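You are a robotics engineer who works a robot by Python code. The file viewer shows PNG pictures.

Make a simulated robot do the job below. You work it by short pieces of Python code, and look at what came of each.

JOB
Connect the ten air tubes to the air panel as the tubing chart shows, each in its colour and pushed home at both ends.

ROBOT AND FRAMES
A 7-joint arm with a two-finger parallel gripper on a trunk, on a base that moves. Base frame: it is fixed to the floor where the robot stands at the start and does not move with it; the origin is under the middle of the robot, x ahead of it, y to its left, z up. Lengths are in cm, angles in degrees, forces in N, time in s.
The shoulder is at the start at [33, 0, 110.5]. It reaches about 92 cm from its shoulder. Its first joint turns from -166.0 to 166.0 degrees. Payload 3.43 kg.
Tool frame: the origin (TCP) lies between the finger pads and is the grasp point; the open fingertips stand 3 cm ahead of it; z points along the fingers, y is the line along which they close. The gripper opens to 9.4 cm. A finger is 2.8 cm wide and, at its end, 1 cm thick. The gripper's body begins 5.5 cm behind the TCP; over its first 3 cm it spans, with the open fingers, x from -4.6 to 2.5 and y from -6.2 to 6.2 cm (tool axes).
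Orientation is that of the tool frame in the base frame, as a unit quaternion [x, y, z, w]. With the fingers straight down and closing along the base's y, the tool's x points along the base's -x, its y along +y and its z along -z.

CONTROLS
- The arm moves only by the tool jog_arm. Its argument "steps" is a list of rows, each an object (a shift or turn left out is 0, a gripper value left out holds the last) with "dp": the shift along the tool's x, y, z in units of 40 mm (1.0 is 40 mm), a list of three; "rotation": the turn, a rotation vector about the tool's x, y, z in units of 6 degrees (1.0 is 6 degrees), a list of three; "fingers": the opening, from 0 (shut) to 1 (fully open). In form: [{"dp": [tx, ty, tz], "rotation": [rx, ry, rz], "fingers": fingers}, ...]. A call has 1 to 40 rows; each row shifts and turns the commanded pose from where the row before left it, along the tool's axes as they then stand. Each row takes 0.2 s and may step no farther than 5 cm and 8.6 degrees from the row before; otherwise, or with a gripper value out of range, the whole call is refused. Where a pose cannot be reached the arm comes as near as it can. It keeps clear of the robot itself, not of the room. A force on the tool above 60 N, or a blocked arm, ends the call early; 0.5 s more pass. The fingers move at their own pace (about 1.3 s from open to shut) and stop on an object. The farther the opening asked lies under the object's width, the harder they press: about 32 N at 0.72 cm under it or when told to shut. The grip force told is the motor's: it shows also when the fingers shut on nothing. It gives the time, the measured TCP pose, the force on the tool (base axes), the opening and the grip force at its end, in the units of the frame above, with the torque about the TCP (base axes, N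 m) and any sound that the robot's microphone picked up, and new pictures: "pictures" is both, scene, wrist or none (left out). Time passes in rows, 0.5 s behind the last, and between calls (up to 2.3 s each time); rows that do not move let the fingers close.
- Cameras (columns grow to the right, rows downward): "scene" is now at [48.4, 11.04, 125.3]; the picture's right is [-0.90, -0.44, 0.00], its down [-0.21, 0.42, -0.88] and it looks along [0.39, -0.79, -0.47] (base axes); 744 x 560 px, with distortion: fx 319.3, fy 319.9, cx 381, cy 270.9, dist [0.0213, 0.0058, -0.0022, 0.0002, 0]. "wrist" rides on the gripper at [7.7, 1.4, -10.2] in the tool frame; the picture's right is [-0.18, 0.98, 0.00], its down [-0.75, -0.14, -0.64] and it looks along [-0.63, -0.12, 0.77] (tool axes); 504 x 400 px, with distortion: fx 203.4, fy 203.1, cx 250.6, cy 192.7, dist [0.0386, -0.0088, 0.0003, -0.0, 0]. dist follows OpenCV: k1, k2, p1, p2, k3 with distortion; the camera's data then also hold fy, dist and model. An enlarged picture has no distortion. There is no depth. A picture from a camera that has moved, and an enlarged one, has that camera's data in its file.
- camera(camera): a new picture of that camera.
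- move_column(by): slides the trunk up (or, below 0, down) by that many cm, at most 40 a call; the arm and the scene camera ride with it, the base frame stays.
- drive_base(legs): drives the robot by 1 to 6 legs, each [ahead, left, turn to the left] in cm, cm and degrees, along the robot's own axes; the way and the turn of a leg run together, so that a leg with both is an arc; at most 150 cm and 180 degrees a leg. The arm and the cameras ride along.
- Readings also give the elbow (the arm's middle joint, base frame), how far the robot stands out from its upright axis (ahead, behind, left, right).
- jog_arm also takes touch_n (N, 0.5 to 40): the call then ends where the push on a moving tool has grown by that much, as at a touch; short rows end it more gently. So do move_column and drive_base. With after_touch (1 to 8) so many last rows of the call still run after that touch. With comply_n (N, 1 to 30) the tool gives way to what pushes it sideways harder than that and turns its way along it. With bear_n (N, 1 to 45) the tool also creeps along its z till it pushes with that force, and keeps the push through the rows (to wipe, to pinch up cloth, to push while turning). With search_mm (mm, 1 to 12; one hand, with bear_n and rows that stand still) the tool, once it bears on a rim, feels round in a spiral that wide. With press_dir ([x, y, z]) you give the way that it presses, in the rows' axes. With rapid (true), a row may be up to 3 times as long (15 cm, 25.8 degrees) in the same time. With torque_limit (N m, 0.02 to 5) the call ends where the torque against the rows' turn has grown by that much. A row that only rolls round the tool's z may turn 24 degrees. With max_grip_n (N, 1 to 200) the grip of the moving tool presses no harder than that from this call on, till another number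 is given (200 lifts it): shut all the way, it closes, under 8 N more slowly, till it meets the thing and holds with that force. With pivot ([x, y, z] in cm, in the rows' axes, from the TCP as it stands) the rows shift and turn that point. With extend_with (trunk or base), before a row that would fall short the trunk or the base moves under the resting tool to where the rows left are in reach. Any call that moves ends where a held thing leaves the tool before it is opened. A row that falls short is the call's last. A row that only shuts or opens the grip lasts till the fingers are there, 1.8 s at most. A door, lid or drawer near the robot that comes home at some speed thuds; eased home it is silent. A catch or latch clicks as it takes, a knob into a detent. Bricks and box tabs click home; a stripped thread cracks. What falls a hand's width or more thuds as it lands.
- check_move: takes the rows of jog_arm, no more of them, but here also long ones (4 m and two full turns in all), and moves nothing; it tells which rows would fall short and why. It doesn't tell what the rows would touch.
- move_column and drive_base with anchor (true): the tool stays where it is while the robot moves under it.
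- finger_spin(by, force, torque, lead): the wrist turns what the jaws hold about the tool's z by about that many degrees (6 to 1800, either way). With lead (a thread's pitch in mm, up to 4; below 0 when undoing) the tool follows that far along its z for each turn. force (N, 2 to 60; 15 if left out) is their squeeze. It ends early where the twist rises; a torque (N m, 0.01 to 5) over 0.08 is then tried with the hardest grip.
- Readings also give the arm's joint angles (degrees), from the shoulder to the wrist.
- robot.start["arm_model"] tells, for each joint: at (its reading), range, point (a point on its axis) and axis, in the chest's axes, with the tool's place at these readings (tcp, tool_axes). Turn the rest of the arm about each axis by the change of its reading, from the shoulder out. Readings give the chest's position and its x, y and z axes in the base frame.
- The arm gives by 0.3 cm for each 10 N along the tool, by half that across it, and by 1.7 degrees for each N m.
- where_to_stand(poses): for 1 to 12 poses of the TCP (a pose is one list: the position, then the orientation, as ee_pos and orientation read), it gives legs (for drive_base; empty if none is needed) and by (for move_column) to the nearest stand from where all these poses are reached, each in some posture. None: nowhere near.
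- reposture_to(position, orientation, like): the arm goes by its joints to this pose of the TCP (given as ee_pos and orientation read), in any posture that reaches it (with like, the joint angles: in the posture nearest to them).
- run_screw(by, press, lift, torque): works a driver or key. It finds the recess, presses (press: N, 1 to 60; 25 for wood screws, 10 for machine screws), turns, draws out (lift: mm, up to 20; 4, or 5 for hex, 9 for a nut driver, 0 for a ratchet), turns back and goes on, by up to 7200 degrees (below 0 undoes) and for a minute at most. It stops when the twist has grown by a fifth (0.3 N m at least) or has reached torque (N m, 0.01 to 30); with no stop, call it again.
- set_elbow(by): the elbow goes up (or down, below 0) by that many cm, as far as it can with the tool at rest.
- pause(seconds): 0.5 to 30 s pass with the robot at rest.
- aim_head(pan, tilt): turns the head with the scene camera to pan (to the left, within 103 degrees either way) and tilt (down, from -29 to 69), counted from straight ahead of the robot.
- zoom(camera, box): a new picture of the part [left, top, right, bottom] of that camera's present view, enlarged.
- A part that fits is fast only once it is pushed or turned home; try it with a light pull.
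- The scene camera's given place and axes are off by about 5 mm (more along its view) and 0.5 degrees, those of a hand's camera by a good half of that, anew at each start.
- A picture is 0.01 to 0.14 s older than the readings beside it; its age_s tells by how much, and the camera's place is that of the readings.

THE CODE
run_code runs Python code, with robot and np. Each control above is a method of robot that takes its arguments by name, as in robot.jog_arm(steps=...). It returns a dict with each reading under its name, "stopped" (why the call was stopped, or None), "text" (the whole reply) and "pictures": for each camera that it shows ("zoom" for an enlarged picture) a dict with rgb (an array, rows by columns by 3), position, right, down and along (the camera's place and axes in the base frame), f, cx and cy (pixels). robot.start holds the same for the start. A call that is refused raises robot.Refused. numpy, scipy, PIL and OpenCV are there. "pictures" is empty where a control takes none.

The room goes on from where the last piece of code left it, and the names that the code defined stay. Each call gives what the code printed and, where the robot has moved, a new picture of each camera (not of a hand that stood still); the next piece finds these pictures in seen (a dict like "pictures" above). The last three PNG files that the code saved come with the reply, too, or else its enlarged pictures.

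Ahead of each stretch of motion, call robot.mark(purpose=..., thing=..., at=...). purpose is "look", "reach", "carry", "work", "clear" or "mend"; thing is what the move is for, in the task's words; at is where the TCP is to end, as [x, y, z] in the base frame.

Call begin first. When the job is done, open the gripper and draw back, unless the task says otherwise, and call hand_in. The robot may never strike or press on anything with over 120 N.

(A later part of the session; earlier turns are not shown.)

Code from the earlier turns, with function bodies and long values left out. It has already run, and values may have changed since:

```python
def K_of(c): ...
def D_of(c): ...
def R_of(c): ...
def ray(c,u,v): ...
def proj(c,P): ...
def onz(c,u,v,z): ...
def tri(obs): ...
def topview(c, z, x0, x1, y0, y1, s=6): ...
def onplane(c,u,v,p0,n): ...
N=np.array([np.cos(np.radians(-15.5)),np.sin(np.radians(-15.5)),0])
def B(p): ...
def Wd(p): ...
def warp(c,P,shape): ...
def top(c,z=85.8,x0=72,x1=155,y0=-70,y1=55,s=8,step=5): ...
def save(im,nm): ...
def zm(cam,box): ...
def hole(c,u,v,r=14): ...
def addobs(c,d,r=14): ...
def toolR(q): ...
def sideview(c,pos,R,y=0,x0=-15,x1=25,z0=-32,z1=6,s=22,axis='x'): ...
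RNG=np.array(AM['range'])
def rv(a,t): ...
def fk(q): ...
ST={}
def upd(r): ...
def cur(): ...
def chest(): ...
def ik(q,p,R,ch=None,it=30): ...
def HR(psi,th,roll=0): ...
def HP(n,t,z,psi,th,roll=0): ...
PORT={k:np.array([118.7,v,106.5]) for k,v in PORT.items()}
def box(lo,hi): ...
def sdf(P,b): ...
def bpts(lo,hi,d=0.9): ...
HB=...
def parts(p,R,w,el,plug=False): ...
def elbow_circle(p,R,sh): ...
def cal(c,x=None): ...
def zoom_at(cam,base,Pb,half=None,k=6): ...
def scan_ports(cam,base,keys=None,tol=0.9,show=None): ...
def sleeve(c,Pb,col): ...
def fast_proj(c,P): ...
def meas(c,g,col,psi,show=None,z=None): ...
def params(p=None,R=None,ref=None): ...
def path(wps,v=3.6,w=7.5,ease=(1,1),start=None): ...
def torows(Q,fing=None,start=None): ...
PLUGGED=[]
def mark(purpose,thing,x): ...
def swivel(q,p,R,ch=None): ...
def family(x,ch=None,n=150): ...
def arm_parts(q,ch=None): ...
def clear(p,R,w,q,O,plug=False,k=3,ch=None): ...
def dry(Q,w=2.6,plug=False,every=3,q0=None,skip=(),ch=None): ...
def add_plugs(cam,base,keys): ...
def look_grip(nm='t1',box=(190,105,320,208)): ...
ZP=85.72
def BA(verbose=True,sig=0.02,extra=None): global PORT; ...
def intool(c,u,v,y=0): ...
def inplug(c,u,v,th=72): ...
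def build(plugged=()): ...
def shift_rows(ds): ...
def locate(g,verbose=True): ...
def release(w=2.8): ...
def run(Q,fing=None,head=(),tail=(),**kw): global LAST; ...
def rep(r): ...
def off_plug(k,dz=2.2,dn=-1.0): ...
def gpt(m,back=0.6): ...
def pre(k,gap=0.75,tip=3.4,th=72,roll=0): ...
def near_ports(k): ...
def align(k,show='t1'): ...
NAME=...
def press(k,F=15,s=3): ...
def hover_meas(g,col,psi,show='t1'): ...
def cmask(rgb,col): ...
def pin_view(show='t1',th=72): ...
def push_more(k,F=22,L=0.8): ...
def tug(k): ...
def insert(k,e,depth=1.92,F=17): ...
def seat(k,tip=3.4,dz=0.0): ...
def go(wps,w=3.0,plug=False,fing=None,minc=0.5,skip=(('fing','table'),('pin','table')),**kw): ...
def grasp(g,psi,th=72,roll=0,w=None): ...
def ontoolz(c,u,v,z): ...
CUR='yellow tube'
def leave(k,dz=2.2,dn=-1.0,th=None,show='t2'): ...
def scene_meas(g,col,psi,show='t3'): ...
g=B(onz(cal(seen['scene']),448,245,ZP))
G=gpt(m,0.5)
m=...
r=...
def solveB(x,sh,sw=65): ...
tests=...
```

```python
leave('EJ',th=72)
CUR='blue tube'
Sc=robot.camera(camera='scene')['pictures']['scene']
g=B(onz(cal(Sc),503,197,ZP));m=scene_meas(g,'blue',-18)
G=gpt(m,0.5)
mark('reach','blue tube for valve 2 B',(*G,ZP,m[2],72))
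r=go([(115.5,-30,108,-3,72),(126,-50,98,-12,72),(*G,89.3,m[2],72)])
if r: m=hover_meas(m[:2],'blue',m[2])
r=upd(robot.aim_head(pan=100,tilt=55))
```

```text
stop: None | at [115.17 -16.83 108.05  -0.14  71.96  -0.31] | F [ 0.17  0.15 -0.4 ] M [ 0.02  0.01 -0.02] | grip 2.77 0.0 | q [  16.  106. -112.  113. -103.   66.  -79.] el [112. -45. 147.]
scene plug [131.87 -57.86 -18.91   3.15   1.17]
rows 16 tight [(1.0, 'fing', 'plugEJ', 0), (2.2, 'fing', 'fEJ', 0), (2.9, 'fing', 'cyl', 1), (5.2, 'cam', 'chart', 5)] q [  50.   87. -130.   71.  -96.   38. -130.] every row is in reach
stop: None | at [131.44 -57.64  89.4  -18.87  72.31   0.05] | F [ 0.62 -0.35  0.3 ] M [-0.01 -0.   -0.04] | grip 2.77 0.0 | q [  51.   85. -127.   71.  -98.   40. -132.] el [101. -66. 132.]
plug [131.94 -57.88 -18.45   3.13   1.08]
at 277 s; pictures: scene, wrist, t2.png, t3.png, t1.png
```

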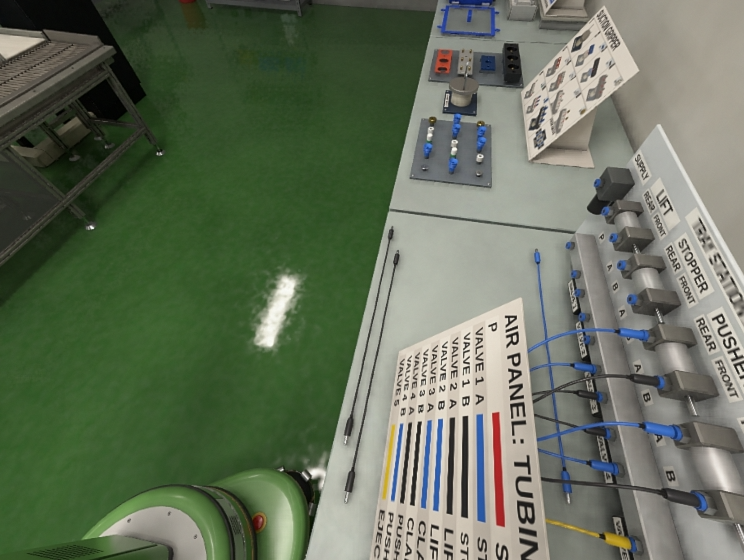

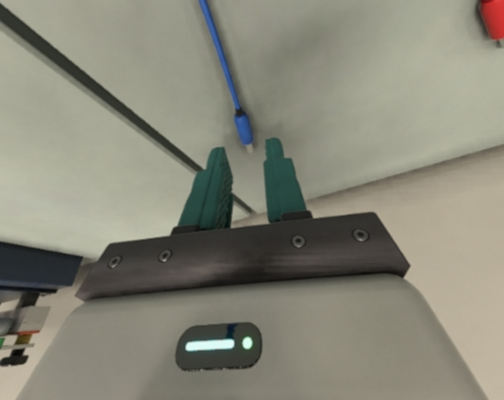

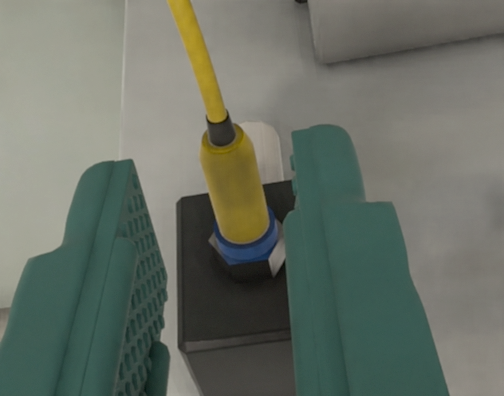

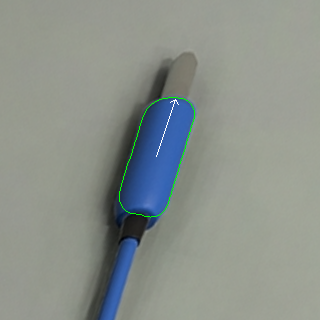

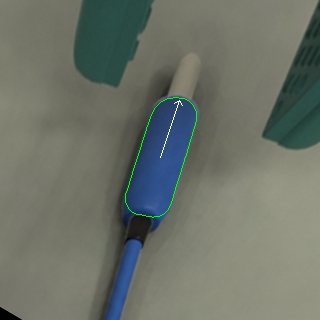

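```python
SL=r['pictures']['scene'];c=cal(SL)
print(B(onz(c,91,228,0)),B(onz(c,160,155,0)),B(onz(c,0,300,0)),'base front',B(onz(c,310,490,20)))
print('plate',B(onz(c,411,179,85.5)),B(onz(c,491,186,85.5)),'card',B(onz(c,528,162,85.3)),B(onz(c,595,167,85.3)))
r=grasp(gpt(m,0.8),m[2]);cg=look_grip('t2')
go([(131,-57,104,-10,72),(128,-55.5,122.5,-3,72),(116.5,-53,129.5,0,72),(113.3,-52,131.5,0,72),(113,-52,135.5,0,72)],w=1.2,plug=72,v=2.8,test=True)
```

```text
[-112.07   88.89    0.  ] [-111.96  162.74    0.  ] [-121.86   36.19    0.  ] base front [ 62.68 -15.34  20.  ]
plate [81.35 64.52 85.5 ] [104.61  65.36  85.5 ] card [115.99  78.65  85.3 ] [135.46  79.25  85.3 ]
stop: None | at [131.23 -57.65  85.53 -18.71  71.95  -0.35] | F [0.24 1.   1.  ] M [ 0.01 -0.02 -0.03] | grip 1.01 31.7 | q [  50.   81. -129.   67. -100.   38. -132.] el [101. -65. 130.]
   ['mean force: [0.45, 0.41, 1.04]', 'a touch in row 8; it went on from row 9']
rows 23 tight [(8.7, 'body', 'table', 0)] q [  93.  124.  -77.  117.  -63.   70. -152.] every row is in reach
NOT RUN
at 280 s; pictures: scene, wrist, t2.png
```

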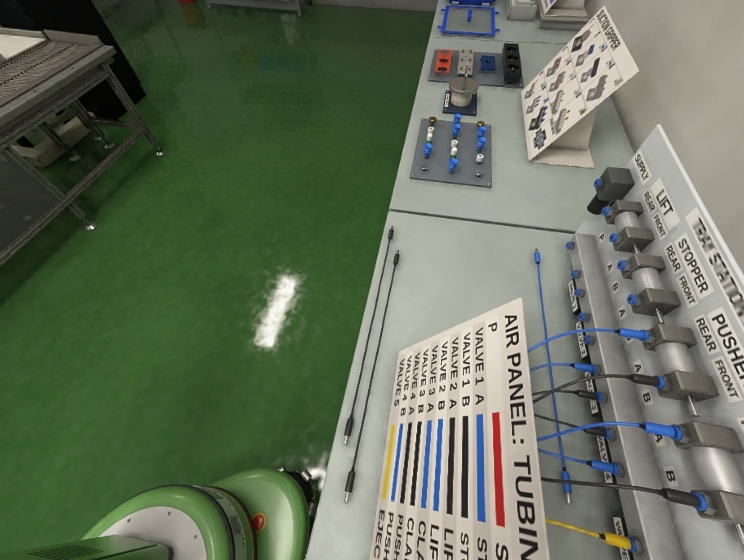

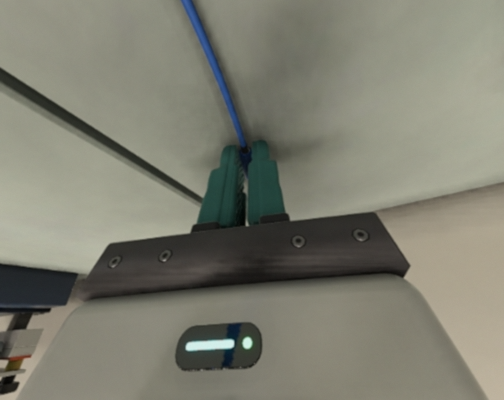

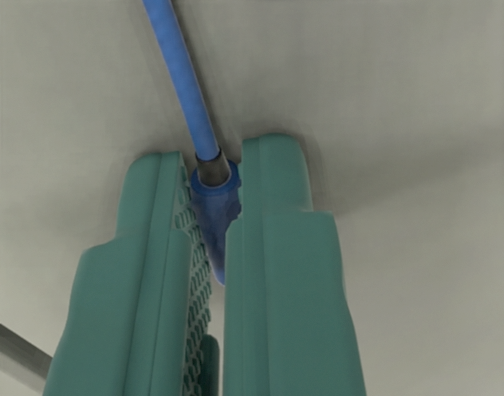

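```python
mark('carry','blue tube to valve 2 B',pre('B2',roll=-10))
r=go([(131,-57,104,-10,72),(128,-56,122.5,-3,72),(117,-55.5,129.3,0,72),(113.5,-55,131.3,0,72),(113,-55,135.5,0,72)],w=1.2,plug=72,v=2.6)
if r and not r['stopped']:
    r=upd(robot.aim_head(pan=-25,tilt=60));save(r['pictures']['scene']['rgb'],'t1')
```

```text
rows 25 tight [(8.6, 'body', 'table', 0)] q [  96.  124.  -78.  115.  -61.   69. -158.] every row is in reach
stop: None | at [112.95 -55.   135.62   0.15  71.78   0.13] | F [-1.1   0.21 -0.1 ] M [-0.01  0.03 -0.04] | grip 1.01 31.4 | q [  90.  108.  -67.  114.  -73.   87. -150.] el [ 80. -74. 150.]
at 288 s; pictures: scene, wrist, t1.png
```

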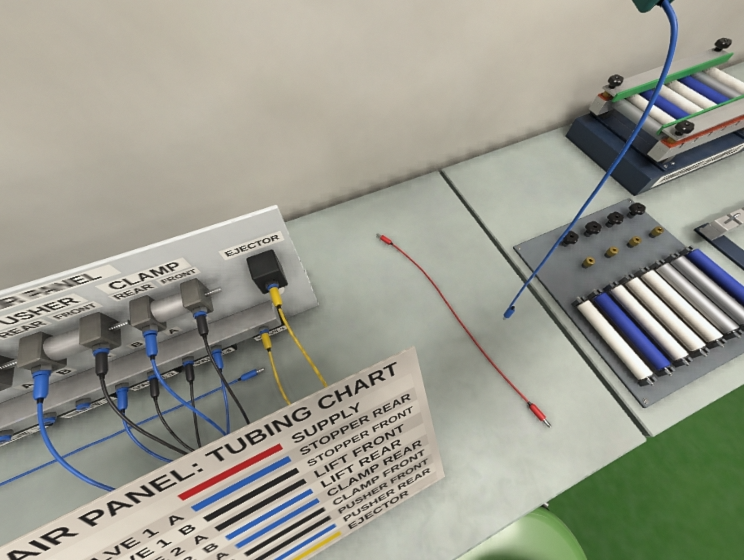

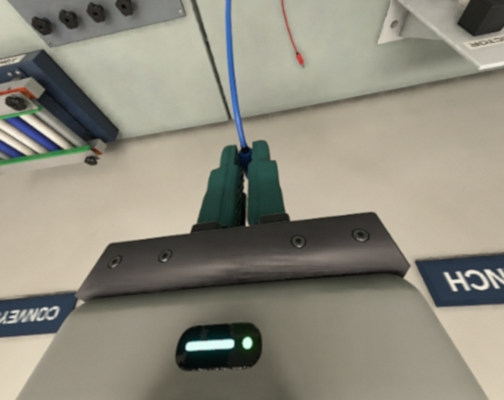

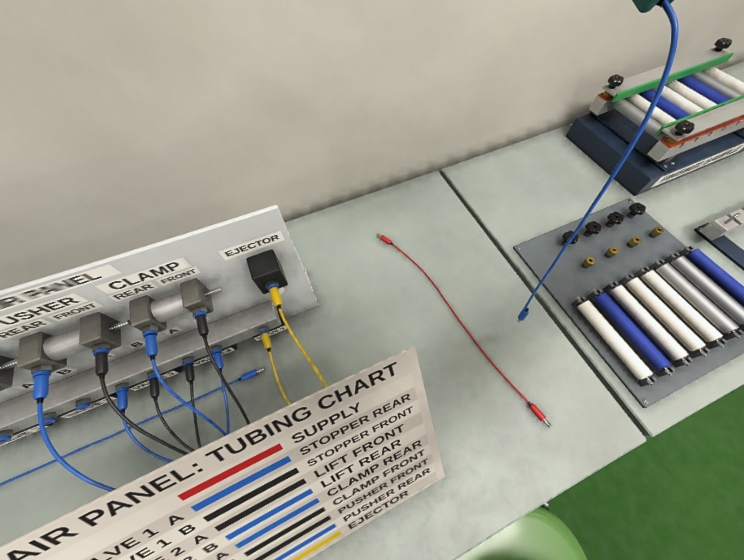

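```python
r=upd(robot.drive_base(legs=[[-30,8,0],[0,60,0],[11,6,0]]));rep(r);print(chest())
```

```text
stop: None | at [ 93.98  19.33 135.61   0.15  71.78   0.13] | F [-0.5  -0.45  0.2 ] M [-0.01 -0.02 -0.03] | grip 1.01 31.5 | q [  90.  108.  -67.  114.  -73.   86. -150.] el [ 61.   0. 150.]
(array([ 57.06,  35.43, 137.5 ]), array([[ 1.,  0.,  0.],
       [-0.,  1., -0.],
       [-0.,  0.,  1.]]))
at 297 s; pictures: scene, wrist
```

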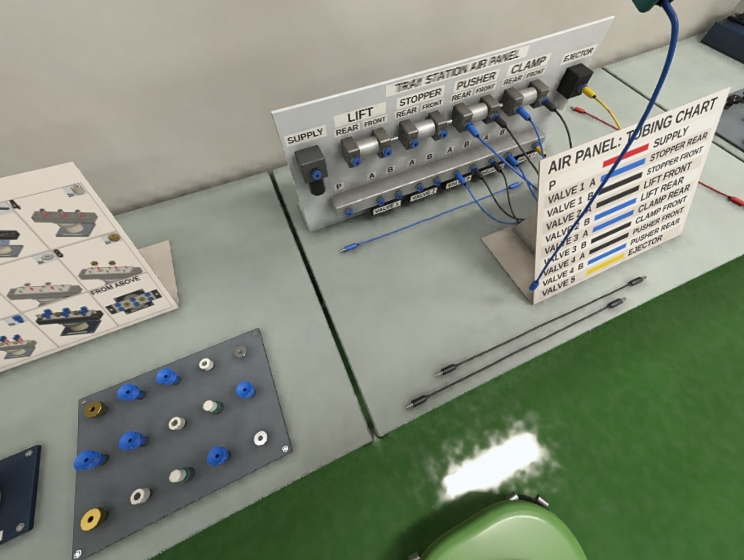

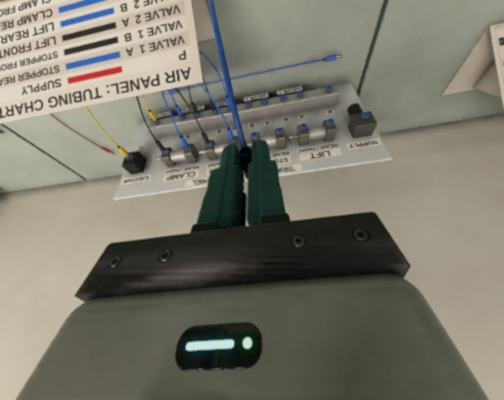

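```python
Sc=robot.camera(camera='scene')['pictures']['scene']
g=scan_ports('scene',Sc,['SUP','LR','LF','SR','SF','P','A1','B1','A2','B2'],tol=0.6)
for k,c,u,v in g: print(k,B(onplane(cal(c),u,v,Wd(PORT[k]),N))-PORT[k],end=' ')
print();print(proj(cal(Sc),[Wd([100.43,11.5,111.62]),Wd([100.93,-30.54,111.38]),Wd([85.39,11.28,85.63])]))
r=go([(96.5,26,134,0,72),(97,27,130,0,72),(103,22,123.5,0,72),(109,19,109,0,72,-5),(113,17.5,97,0,72,-10),pre('B2',tip=3.35,roll=-10)],w=1.2,plug=72,v=2.6)
if r: e=align('B2');cg=look_grip('t2')
```

```text
SUP [-0.   -0.01 -0.05] LR [ 0.   -0.02 -0.05] LF [-0.   -0.03 -0.04] SR [ 0.   -0.04 -0.05] SF [-0.   -0.05 -0.05] P [ 0.   -0.03 -0.08] A1 [-0.   -0.04 -0.08] B1 [ 0.   -0.04 -0.07] A2 [ 0.   -0.04 -0.05] B2 [ 0.   -0.06 -0.06] 
[[540.75 159.91]
 [729.43  87.2 ]
 [534.12 304.26]]
rows 23 tight [(0.9, 'pin', 'fB2', 22), (2.0, 'body', 'plugPR', 20), (2.2, 'pin', 'manifold', 22), (2.7, 'fing', 'fB2', 22)] q [  56.   78. -108.   74. -116.   57. -152.] every row is in reach
stop: None | at [114.24  16.71  92.97   0.13  72.09 -10.11] | F [ 0.73 -1.15  1.3 ] M [ 0.    0.   -0.01] | grip 1.01 31.7 | q [  56.   77. -107.   74. -116.   58. -153.] el [ 80.   8. 128.]
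true-read [-0.06  0.    0.1   0.02 -0.01  0.03] res 0.5 ['A1', 'B1', 'A2']
B2 to go [ 4.17  0.14 -0.07]
at 307 s; pictures: scene, wrist, t1.png, t2.png
```

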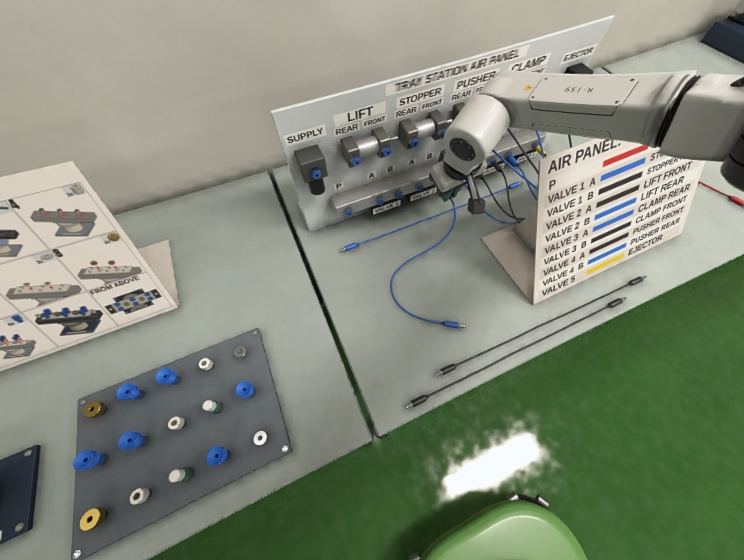

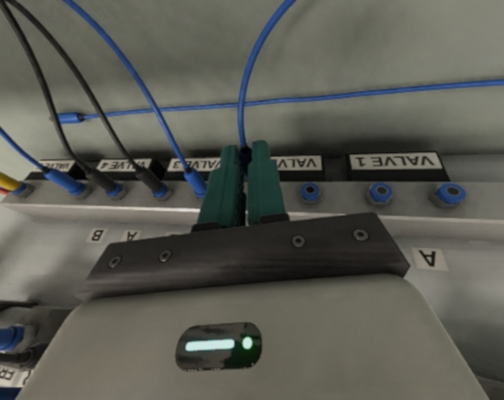

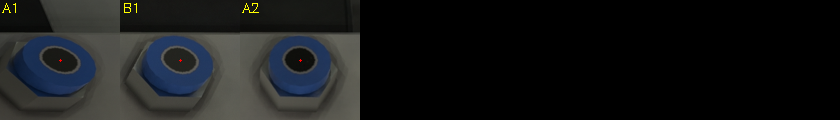

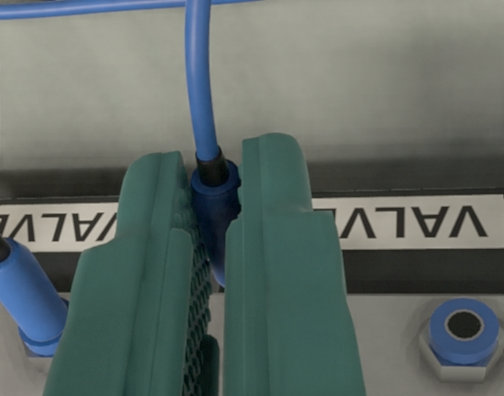

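```python
if seat('B2',3.3): leave('B2',th=72)
Sc=robot.camera(camera='scene')['pictures']['scene']
c=zm('scene',[320,160,660,416]);save(top(cal(c),ZP,74,126,-18,62,s=12,step=5),'t1')
```

```text
true-read [-0.05  0.    0.09  0.02 -0.01  0.03] res 0.4 ['A1', 'B1', 'A2']
B2 to go [ 4.17  0.14 -0.07]
   by reading [4.11 0.14 0.03]
stop: stopped in row 10: the force on the tool changed by as much as was ask | at [116.42  16.87  93.01   0.07  72.67 -10.17] | F [-2.15 -0.49  0.5 ] M [-0.02  0.05 -0.07] | grip 1.01 32.3 | q [  53.   77. -106.   68. -114.   58. -156.] el [ 82.   9. 128.]
   ['heard: snap']
   G-port [-1.92  0.03  0.01]
   light pull: holds -0.01 [ 1.16 -1.55  0.6 ]
stop: None | at [115.4   17.32  95.19  -0.09  71.98  -9.94] | F [ 0.97 -0.14 -1.  ] M [-0.03 -0.01  0.03] | grip 2.77 0.2 | q [  55.   79. -106.   74. -114.   60. -152.] el [ 81.   8. 130.]
at 313 s; pictures: scene, wrist, t2.png, t1.png
```

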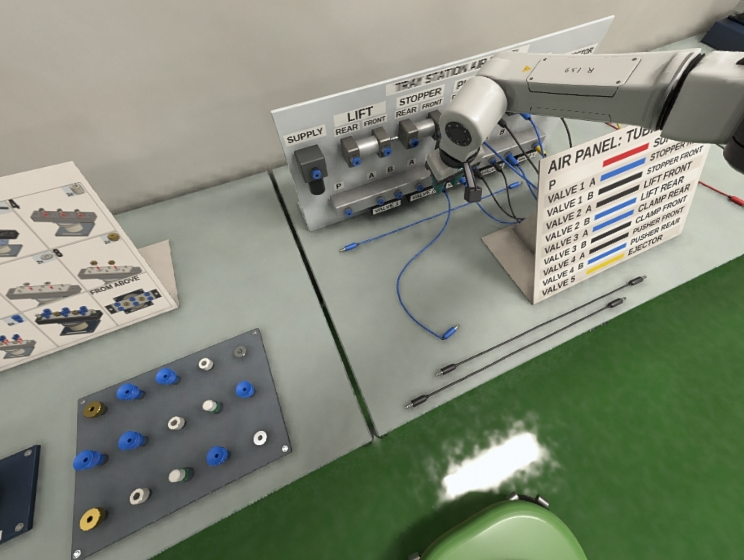

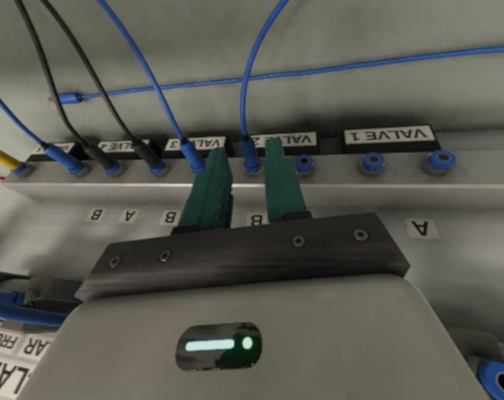

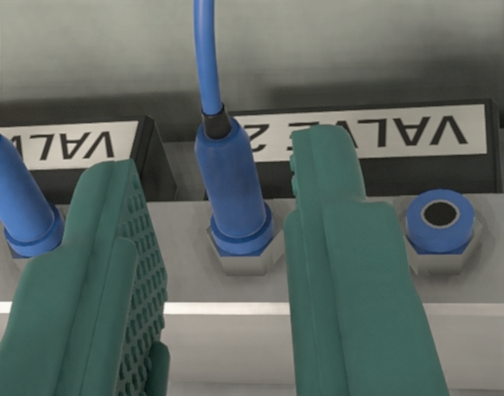

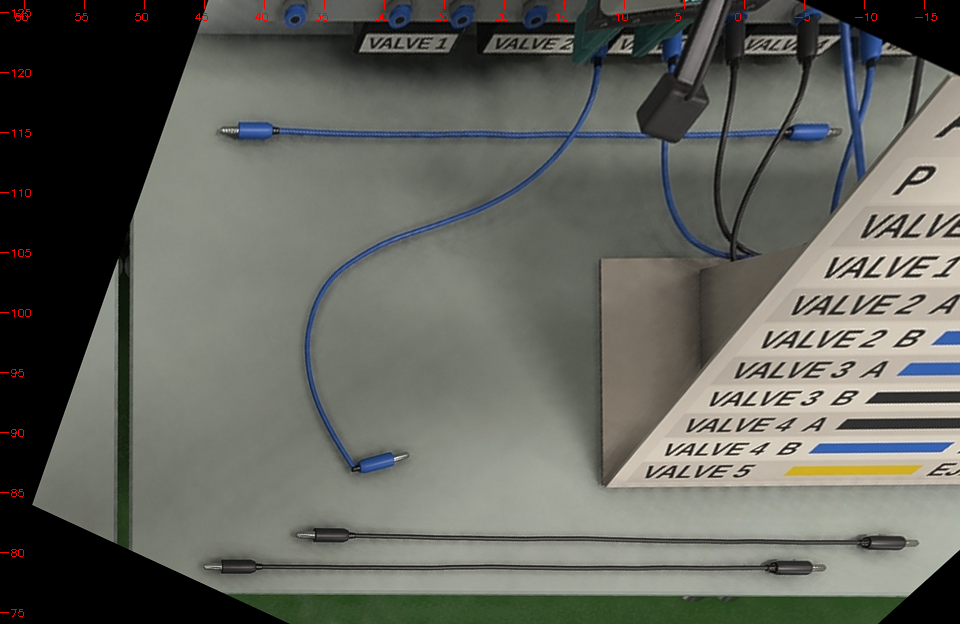

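```python
O=build(PLUGGED)
for n_,psi,th,w in [(113,-90,108,6.8),(113,-105,108,7.4),(112.5,-100,108,8.0),(112.2,-90,108,8.4),(113.3,-115,110,7.4),(113,-105,115,7.4)]:
    x=(n_,40.4,85.65,psi,th);Q=path([(111,30,100,-50,85,0),(n_,40.4,93,psi,th),x]);q=ST['joint angles']
    for a in Q: q,e,el=ik(q,*HP(*a))
    print(x,q.round(0),round(swivel(q,*HP(*x))),[c for c in clear(*HP(*x),w,q,O,k=30) if c[2]!='table'][:3])
```

```text
(113, 40.4, 85.65, -90, 108) [ 36.  58. -88.  52. -99.  67. -76.] 107 [(-0.3, 'wrist', 'fSR'), (0.1, 'wrist', 'fLF'), (0.3, 'fore', 'fLF')]
(113, 40.4, 85.65, -105, 108) [  40.   57.  -89.   58. -104.   63.  -58.] 107 [(0.6, 'fing', 'fP'), (0.9, 'body', 'fP'), (1.0, 'wrist', 'fSR')]
(112.5, 40.4, 85.65, -100, 108) [  39.   57.  -89.   58. -103.   65.  -63.] 107 [(0.7, 'fing', 'fP'), (1.0, 'wrist', 'fSR'), (1.3, 'body', 'fP')]
(112.2, 40.4, 85.65, -90, 108) [  38.   57.  -89.   55. -100.   67.  -75.] 107 [(0.3, 'wrist', 'fSR'), (0.5, 'fing', 'fP'), (0.7, 'wrist', 'fLF')]
(113.3, 40.4, 85.65, -115, 110) [  42.   55.  -89.   62. -107.   61.  -47.] 109 [(1.1, 'body', 'fP'), (1.2, 'fing', 'fP'), (1.3, 'cam', 'cyl')]
(113, 40.4, 85.65, -105, 115) [  43.   53.  -87.   58. -100.   61.  -65.] 112 [(1.0, 'fing', 'fP'), (1.2, 'body', 'fP'), (1.6, 'fing', 'manifold')]
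at 313 s; pictures: none, as the robot has not moved
```

```python
CUR='blue tube'
x=(113.3,41.6,88.3,-115,110)
go([(112,28,99,-35,82,-3),(111.5,39,97,-95,102,0),(113.3,41.6,92,-115,110),(113.3,41.6,85.65,-115,110)],w=7.4,test=True)
mark('reach','blue tube under the valves, for valve 1 A',(113.3,41.6,ZP,-115,110))
r=go([(112,28,99,-35,82,-3),(111.5,39,97,-95,102,0),(113.3,41.6,92,-115,110),x],w=7.4,fing={9:7.4},minc=0.8)
if r:
    c=zoom_at('wrist',robot.camera(camera='wrist')['pictures']['wrist'],[114.5,41,ZP],k=2);save(top(cal(c),ZP,107,121,33,49,s=40,step=1),'t1')
```

```text
rows 20 tight [(-0.1, 'cam', 'fSUP', 17), (0.3, 'fing', 'fP', 17), (1.0, 'body', 'fP', 19), (1.0, 'cam', 'cyl', 17)] q [  41.   55.  -89.   62. -107.   60.  -46.] every row is in reach
NOT RUN
rows 20 tight [(-0.1, 'cam', 'fSUP', 18), (0.3, 'fing', 'fP', 18), (1.0, 'cam', 'cyl', 17), (1.3, 'fing', 'fLR', 10)] q [  42.   57.  -89.   66. -107.   63.  -43.] every row is in reach
NOT RUN
at 313 s; pictures: scene, wrist
```

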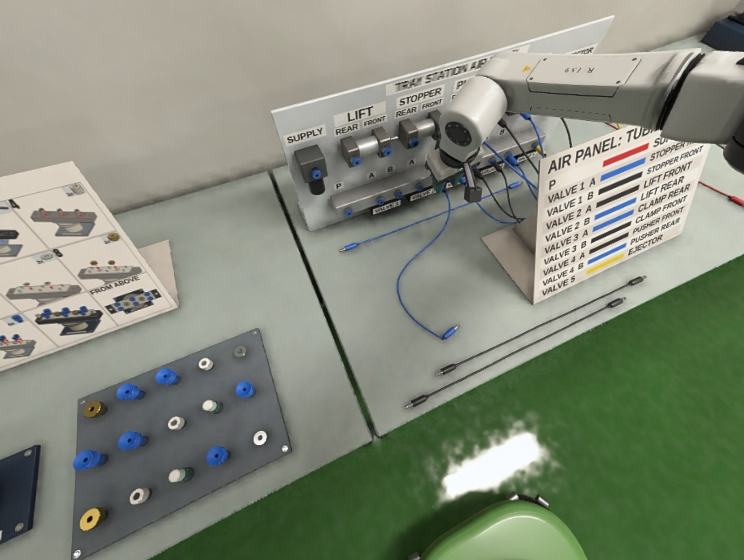

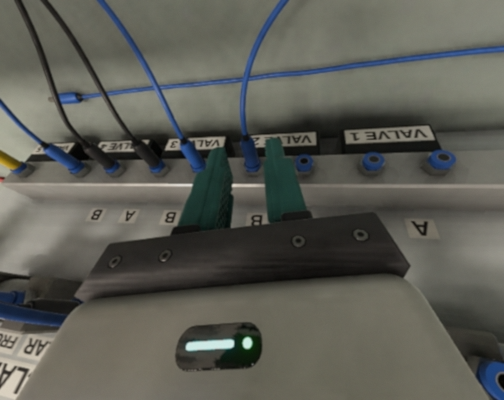

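```python
x=(113.15,42.1,87.2,-115,110)
wp=[(111.5,28,99,-35,82,-3),(109.8,39,96,-95,102,0),(110.5,42.5,89.5,-115,110),(112,42.4,87.4,-115,110),x]
go(wp+[(113.15,42.1,85.65,-115,110)],w=7.6,test=True)
r=go(wp,w=7.6,fing={9:7.6},minc=0.7,v=3.0)
if r:
    c=zoom_at('wrist',robot.camera(camera='wrist')['pictures']['wrist'],[114.5,41,ZP],k=2);save(top(cal(c),ZP,107,121,33,49,s=40,step=1),'t1')
```

```text
rows 20 tight [(0.5, 'cam', 'fSUP', 18), (0.7, 'fing', 'fP', 18), (1.2, 'body', 'fP', 19), (1.2, 'cam', 'cyl', 18)] q [  40.   55.  -89.   62. -108.   60.  -45.] every row is in reach
NOT RUN
rows 20 tight [(0.4, 'cam', 'fSUP', 19), (0.7, 'fing', 'fP', 19), (1.2, 'cam', 'cyl', 19), (1.5, 'box', 'fSF', 0)] q [  41.   56.  -89.   65. -108.   62.  -43.] every row is in reach
NOT RUN
at 313 s; pictures: scene, wrist
```

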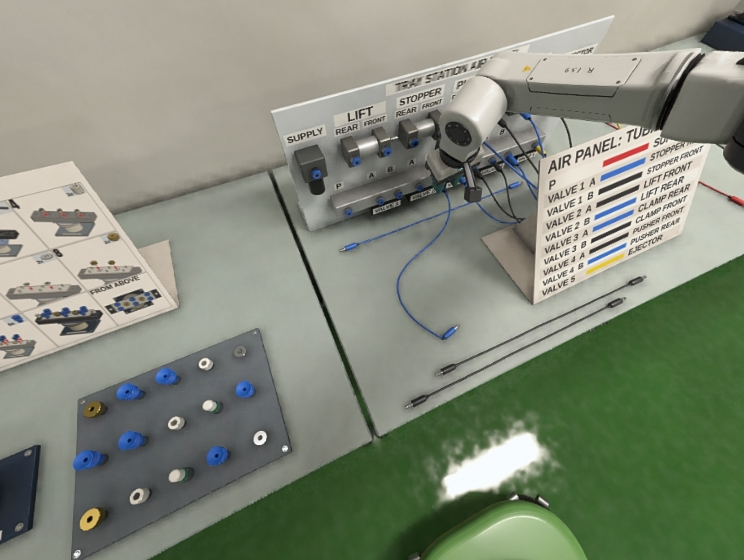

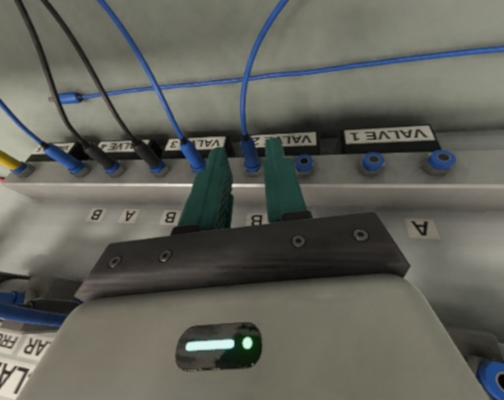

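```python
Rc=np.array([[-0.183,0.983,0],[-0.754,-0.14,-0.641],[-0.63,-0.118,0.767]]).T
HB['cam']=np.vstack([bpts([-1.5,-1.5,-2.9],[1.5,1.5,0.2])@Rc.T+[7.7,1.4,-10.2],bpts([3,0,-14.6],[8,2.2,-12])])
q0=ik(ST['joint angles'],*HP(111,39,96,-60,95))[0];q0=ik(q0,*HP(112,41,90,-105,110))[0]
res=[]
for psi in(-105,-110,-115,-120):
  for th in(108,114,120):
    for n_ in(112.7,113.1,113.5):
        a=np.radians(-90-psi);half=(115.15-n_)/np.cos(a)+1.4*np.tan(a)+0.6/np.cos(a)+0.35
        t_=40.8+(115.15-n_)*np.tan(a);w=2*half
        if w>9.2:continue
        cs=[]
        for z in(87.2,85.7):
            x=(n_,t_,z,psi,th);q=ik(q0,*HP(*x))[0];cs+=[c for c in clear(*HP(*x),w,q,O,k=30) if c[2]!='table'][:1]
        res.append((min(cs),psi,th,n_,round(t_,1),round(w,1)))
for a in sorted(res,reverse=True)[:6]:print(a)
```

```text
((1.0, 'fing', 'fP'), -115, 120, 113.5, np.float64(41.6), np.float64(7.0))
((1.0, 'fing', 'fP'), -115, 120, 113.1, np.float64(41.8), np.float64(7.9))
((1.0, 'fing', 'fP'), -115, 120, 112.7, np.float64(41.9), np.float64(8.7))
((1.0, 'fing', 'fP'), -120, 120, 113.5, np.float64(41.8), np.float64(7.5))
((1.0, 'fing', 'fP'), -120, 120, 113.1, np.float64(42.0), np.float64(8.4))
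((0.9, 'fing', 'fP'), -105, 120, 113.1, np.float64(41.3), np.float64(6.9))
at 313 s; pictures: none, as the robot has not moved
```

```python
x=(113.3,41.9,87.2,-115,112)
wp=[(111.5,28,99,-35,82,-3),(109.8,39,96,-95,102,0),(110.5,42.5,89.5,-115,112),(112,42.2,87.4,-115,112),x]
r=go(wp,w=7.4,fing={9:7.4},minc=0.6,v=3.0)
if r:
    c=zoom_at('wrist',robot.camera(camera='wrist')['pictures']['wrist'],[114.5,41,ZP],k=2);save(top(cal(c),ZP,107,121,33,49,s=40,step=1),'t1')
```

```text
rows 20 tight [(0.7, 'fing', 'fP', 19), (0.9, 'cam', 'fSUP', 19), (1.4, 'cam', 'cyl', 19), (1.5, 'box', 'fSF', 0)] q [  42.   55.  -88.   65. -107.   61.  -45.] every row is in reach
stop: None | at [ 113.19   41.9    87.18 -114.62  111.7    -0.21] | F [ 0.36  0.2  -0.3 ] M [0.   0.02 0.03] | grip 7.43 0.0 | q [  42.   56.  -89.   64. -106.   60.  -46.] el [ 82.  17. 117.]
at 317 s; pictures: scene, wrist, t1.png
```

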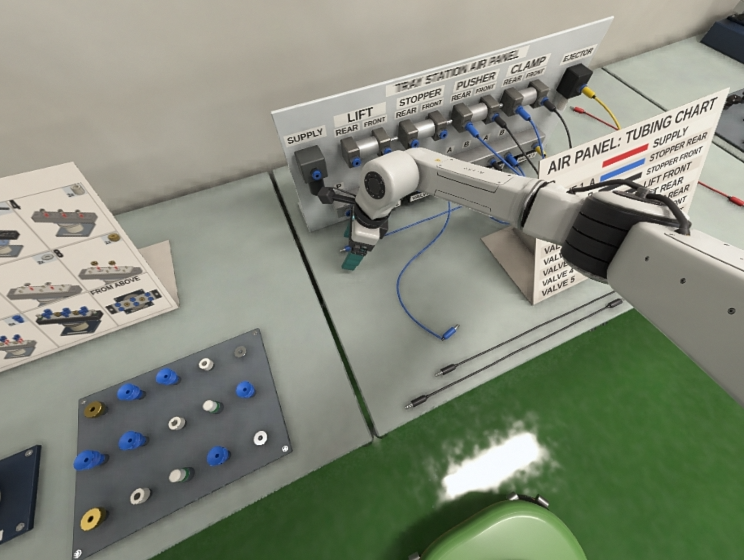

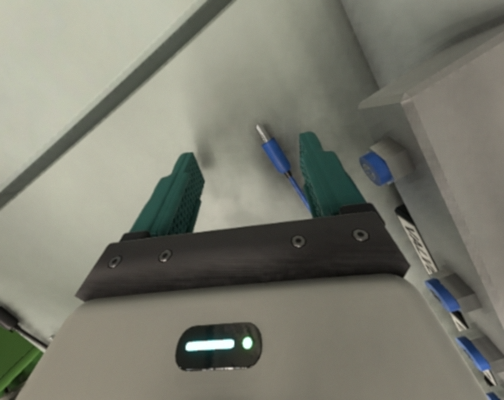

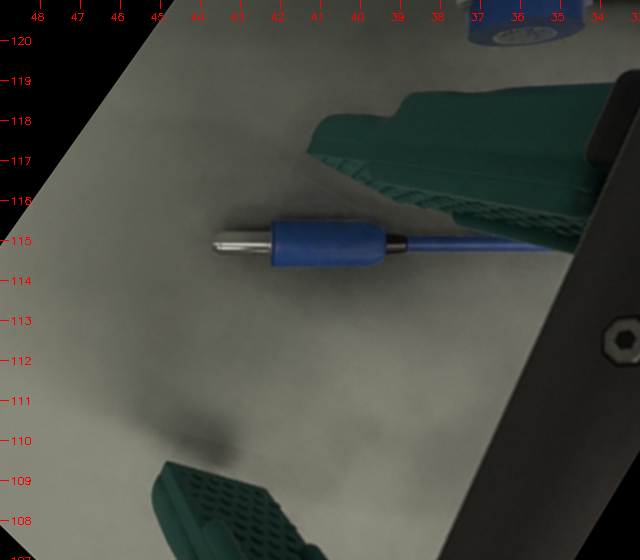

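```python
r=grasp((113.25,42.0),-115,th=112)
if ST['finger_force']<28: r=upd(robot.jog_arm(steps=[{'fingers':0.0}]));rep(r)
cg=look_grip('t2',box=(185,85,325,215))
```

```text
stop: None | at [ 113.28   41.9    85.77 -115.13  112.08   -0.  ] | F [-0.36 -0.2   1.  ] M [ 0.01 -0.02 -0.02] | grip 0.99 31.8 | q [  42.   54.  -89.   62. -106.   59.  -47.] el [ 82.  18. 116.]
   ['mean force: [-0.08, -0.13, 1.2]', 'a touch in row 6; it went on from row 7']
at 321 s; pictures: scene, wrist, t2.png
```

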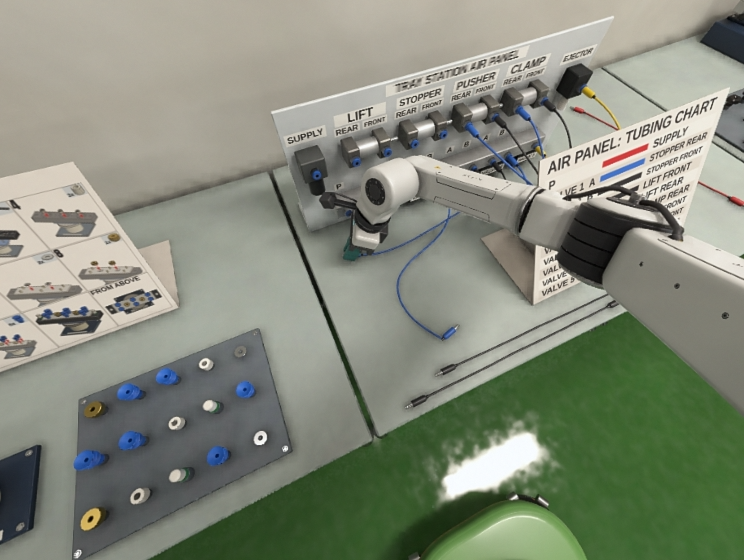

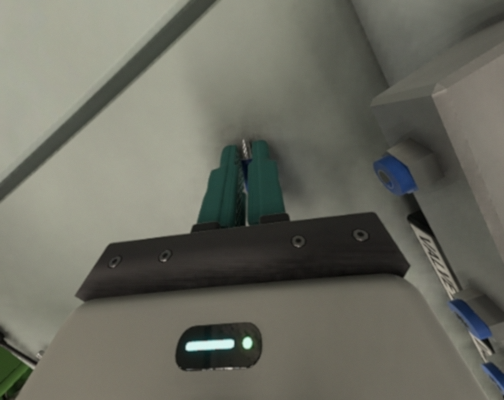

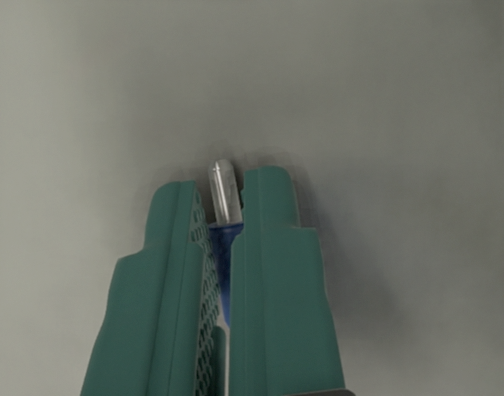

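```python
mark('carry','blue tube out from under the valves',(84,48,85.8,-20,112))
wp=[(112,48,89,-105,112),(106,58,108,-80,108),(96,58,117,-52,104),(85,55,114,-32,104),(79,51,102,-24,108),(82,48.5,90,-20,112),(83.5,48,85.95,-20,112)]
r=go(wp,w=1.2,v=3.0)
```

```text
rows 31 tight [(1.4, 'wrist', 'fLF', 1), (1.7, 'body', 'fP', 0), (1.7, 'cam', 'cyl', 0), (1.7, 'wrist', 'fLR', 2)] q [  47.   58. -115.   98. -105.   77. -102.] every row is in reach
stop: None | at [ 83.56  48.03  85.85 -19.96 112.02  -0.02] | F [0.1  0.03 0.5 ] M [-0.   -0.03 -0.04] | grip 0.99 31.7 | q [  46.   58. -115.   98. -104.   77. -102.] el [ 81.  15. 117.]
at 328 s; pictures: scene, wrist
```

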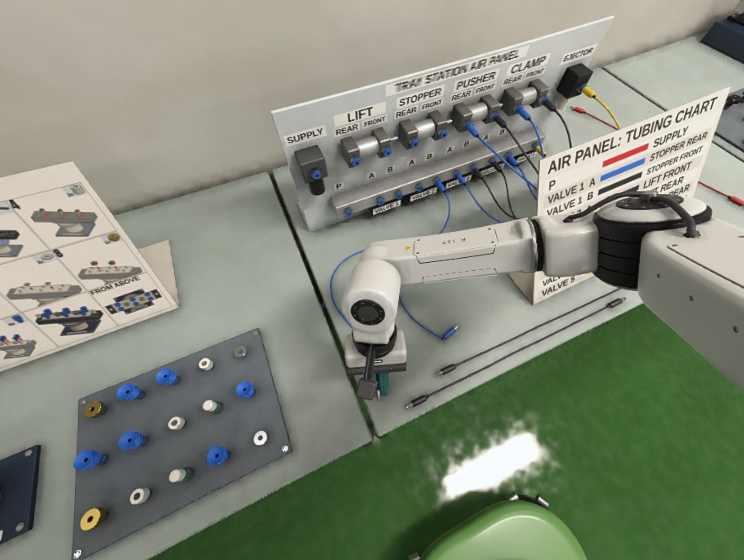

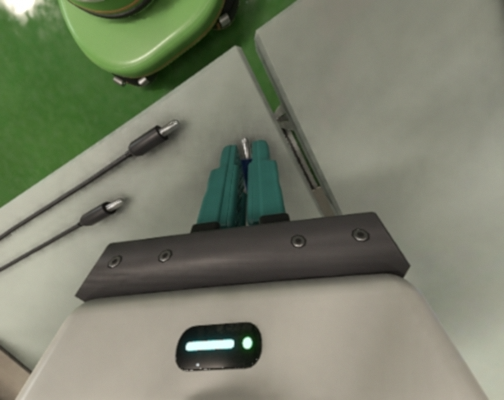

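```python
mark('clear','blue tube, set down',(84.5,47.6,89,-20,108))
release(2.8)
mark('reach','far plug of the blue tube, for valve 1 A',(108,38,ZP,-70,72))
r=go([(84.5,47.6,89.5,-20,108),(95,45,96,-42,88),(106,39,96,-65,72)],w=2.8)
Wc=robot.camera(camera='wrist')['pictures']['wrist'];Sc=robot.camera(camera='scene')['pictures']['scene']
save(top(cal(Wc),ZP,96,122,20,54,s=18,step=2),'t1')
```

```text
rows 11 tight [] q [  37.   74. -100.   90. -122.   90.  -57.] every row is in reach
stop: None | at [105.87  39.02  96.01 -65.11  72.18   0.17] | F [0.31 0.4  0.1 ] M [0.01 0.02 0.02] | grip 2.78 0.1 | q [  37.   74. -100.   91. -122.   90.  -57.] el [ 87.  17. 126.]
at 331 s; pictures: scene, wrist, t1.png
```

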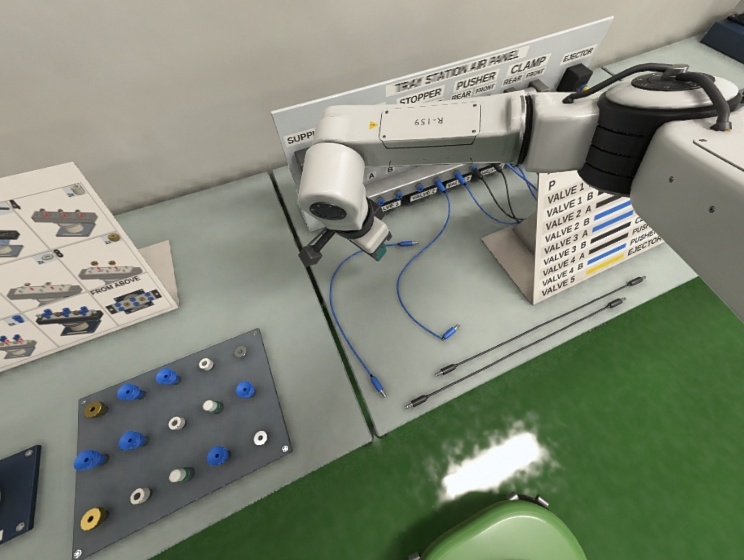

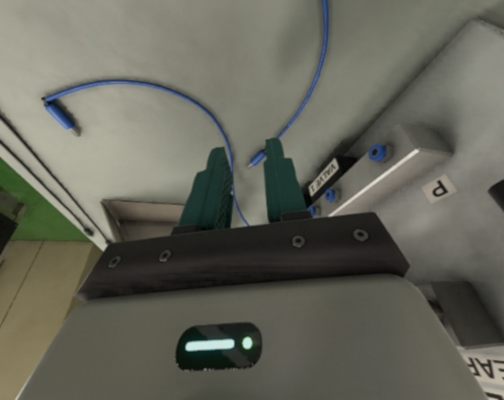

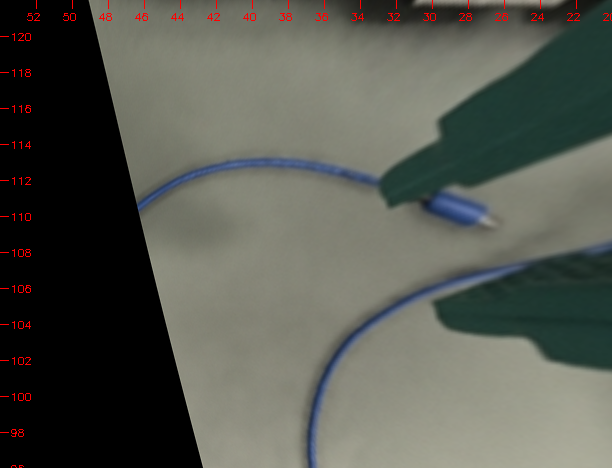

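```python
m=scene_meas((110.3,28.5),'blue',-108)
def with_swivel(q,x,sw):
    p,R=HP(*x);q=ik(q,p,R)[0]
    for _ in range(60):
        s=swivel(q,p,R)
        if abs(s-sw)<1.5:break
        P,Qm,pts,axs=fk(q);J=np.vstack([np.cross(axs,P-pts).T/30,axs.T]);nv=np.linalg.svd(J)[2][-1]
        if (swivel(q+nv,p,R)-s)*(sw-s)<0:nv=-nv
        q=ik(np.clip(q+3*nv,RNG[:,0],RNG[:,1]),p,R)[0]
    return q
G=gpt(m,0.5)
for psi in(m[2],-95,-85,-75):
    for sw in(105,75,55):
        x=(G[0],G[1],85.65,psi,72);q=with_swivel(ST['joint angles'],x,sw)
        print(round(psi),round(swivel(q,*HP(*x))),q.round(0),[c for c in clear(*HP(*x),3,q,build(PLUGGED),k=30) if c[2]!='table'][:2])
```

```text
scene plug [ 110.52   28.63 -108.85    2.93    1.35]
-109 105 [  34.   58.  -83.   56. -134.   90.  -47.] [(-0.8, 'wrist', 'cyl'), (-0.7, 'wrist', 'fLF')]
-109 76 [  30.   72. -113.   53. -104.   75.  -40.] [(-1.6, 'wrist', 'cyl'), (-1.3, 'wrist', 'fLF')]
-109 55 [  24.   81. -135.   52.  -81.   63.  -39.] [(-1.6, 'wrist', 'cyl'), (-1.4, 'wrist', 'fLF')]
-95 105 [  37.   57.  -85.   61. -137.   89.  -57.] [(0.4, 'wrist', 'fLF'), (0.6, 'wrist', 'cyl')]
-95 75 [  32.   73. -114.   58. -108.   73.  -48.] [(-0.4, 'wrist', 'cyl'), (-0.4, 'wrist', 'fLF')]
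-95 55 [  25.   82. -134.   58.  -88.   60.  -47.] [(-0.6, 'wrist', 'fLF'), (-0.5, 'wrist', 'cyl')]
-85 104 [  39.   58.  -88.   65. -137.   86.  -64.] [(1.3, 'wrist', 'fLF'), (1.6, 'wrist', 'cyl')]
-85 75 [  33.   73. -114.   62. -111.   71.  -55.] [(0.4, 'wrist', 'fLF'), (0.6, 'wrist', 'cyl')]
-85 56 [  27.   82. -132.   61.  -93.   59.  -52.] [(0.2, 'wrist', 'fLF'), (0.3, 'wrist', 'cyl')]
-75 105 [  41.   57.  -88.   69. -139.   85.  -73.] [(2.3, 'wrist', 'fLF'), (2.8, 'wrist', 'cyl')]
-75 75 [  35.   74. -114.   66. -114.   69.  -62.] [(1.3, 'wrist', 'fLF'), (1.6, 'wrist', 'cyl')]
-75 56 [  28.   83. -132.   65.  -97.   57.  -58.] [(1.0, 'wrist', 'fLF'), (1.3, 'wrist', 'cyl')]
at 331 s; pictures: t3.png
```

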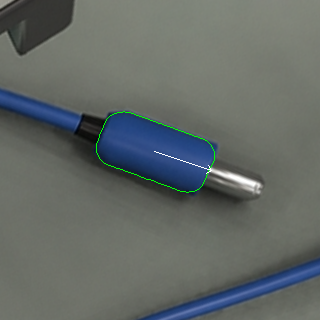

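```python
r=go([(109.5,31,91,-80,72),(110.4,29.2,88,-83,72)],w=3.4,fing={0:3.4},minc=0.9)
if r:
    r=grasp((110.4,29.2),-83);cg=look_grip('t2')
```

```text
rows 6 tight [(2.2, 'wrist', 'cyl', 5), (2.7, 'wrist', 'fLF', 5), (2.8, 'fore', 'cyl', 5), (3.1, 'fore', 'fLF', 5)] q [  39.   67. -100.   68. -124.   82.  -59.] every row is in reach
stop: None | at [110.27  29.15  87.86 -82.91  71.62  -0.2 ] | F [-0.37 -0.52 -0.5 ] M [ 0.01 -0.02 -0.01] | grip 3.35 0.2 | q [  38.   68. -101.   68. -124.   82.  -59.] el [ 86.  17. 122.]
stop: None | at [110.6   29.21  85.62 -82.84  72.08   0.17] | F [-1.12 -0.83  1.  ] M [-0.01  0.02  0.02] | grip 0.96 32.2 | q [  37.   66. -101.   65. -125.   79.  -60.] el [ 86.  18. 122.]
   ['mean force: [-0.83, 0.4, 1.87]', 'a touch in row 7; it went on from row 8']
at 335 s; pictures: scene, wrist, t2.png
```

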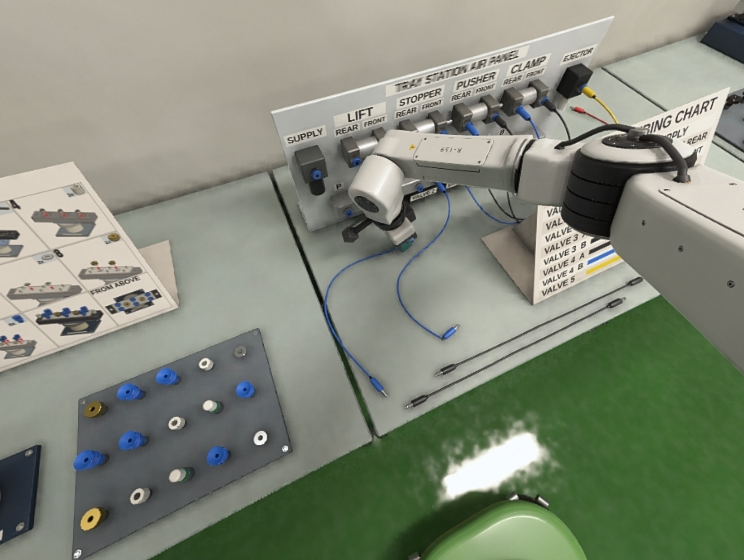

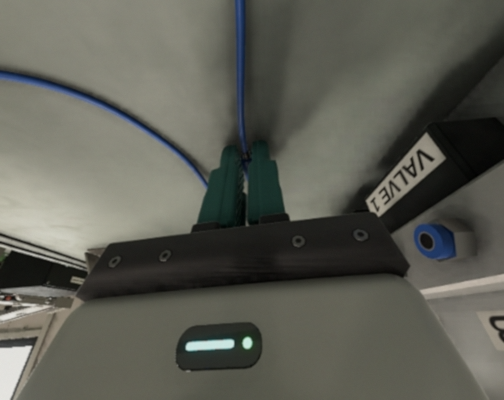

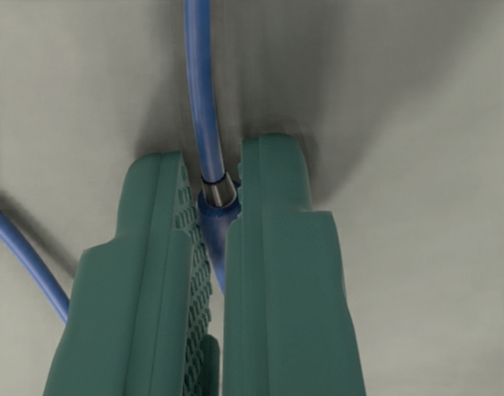

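```python
mark('carry','blue tube to valve 1 A',pre('A1',tip=3.95))
r=go([(110,29.8,90,-72,72),(111,31,93.6,-35,72),pre('A1',tip=3.95)],w=1.2,plug=72,v=2.6,rot=7)
if r:
    e=align('A1');cg=look_grip('t2')
    Sc=robot.camera(camera='scene')['pictures']['scene'];c=zoom_at('scene',Sc,PORT['A1']-[2,0,0],k=10);save((255*(c['rgb']/255.)**0.7).astype('u1'),'t3')
```

```text
rows 14 tight [(1.5, 'pin', 'fA1', 13), (1.9, 'wrist', 'cyl', 0), (2.0, 'wrist', 'fLF', 0), (2.5, 'fore', 'fLF', 0)] q [  48.   77. -108.   81. -113.   56. -137.] every row is in reach
stop: None | at [113.67  31.57  92.88  -0.1   72.11  -0.1 ] | F [-0.36 -0.2   0.1 ] M [0.02 0.01 0.01] | grip 0.96 32.5 | q [  47.   78. -108.   81. -113.   56. -137.] el [ 84.  11. 128.]
true-read [-0.06 -0.1  -0.05 -0.07  0.01  0.01] res 0.2 ['P', 'A2']
A1 to go [ 4.8  -0.02  0.17]
at 339 s; pictures: scene, wrist, t1.png, t2.png, t3.png
```

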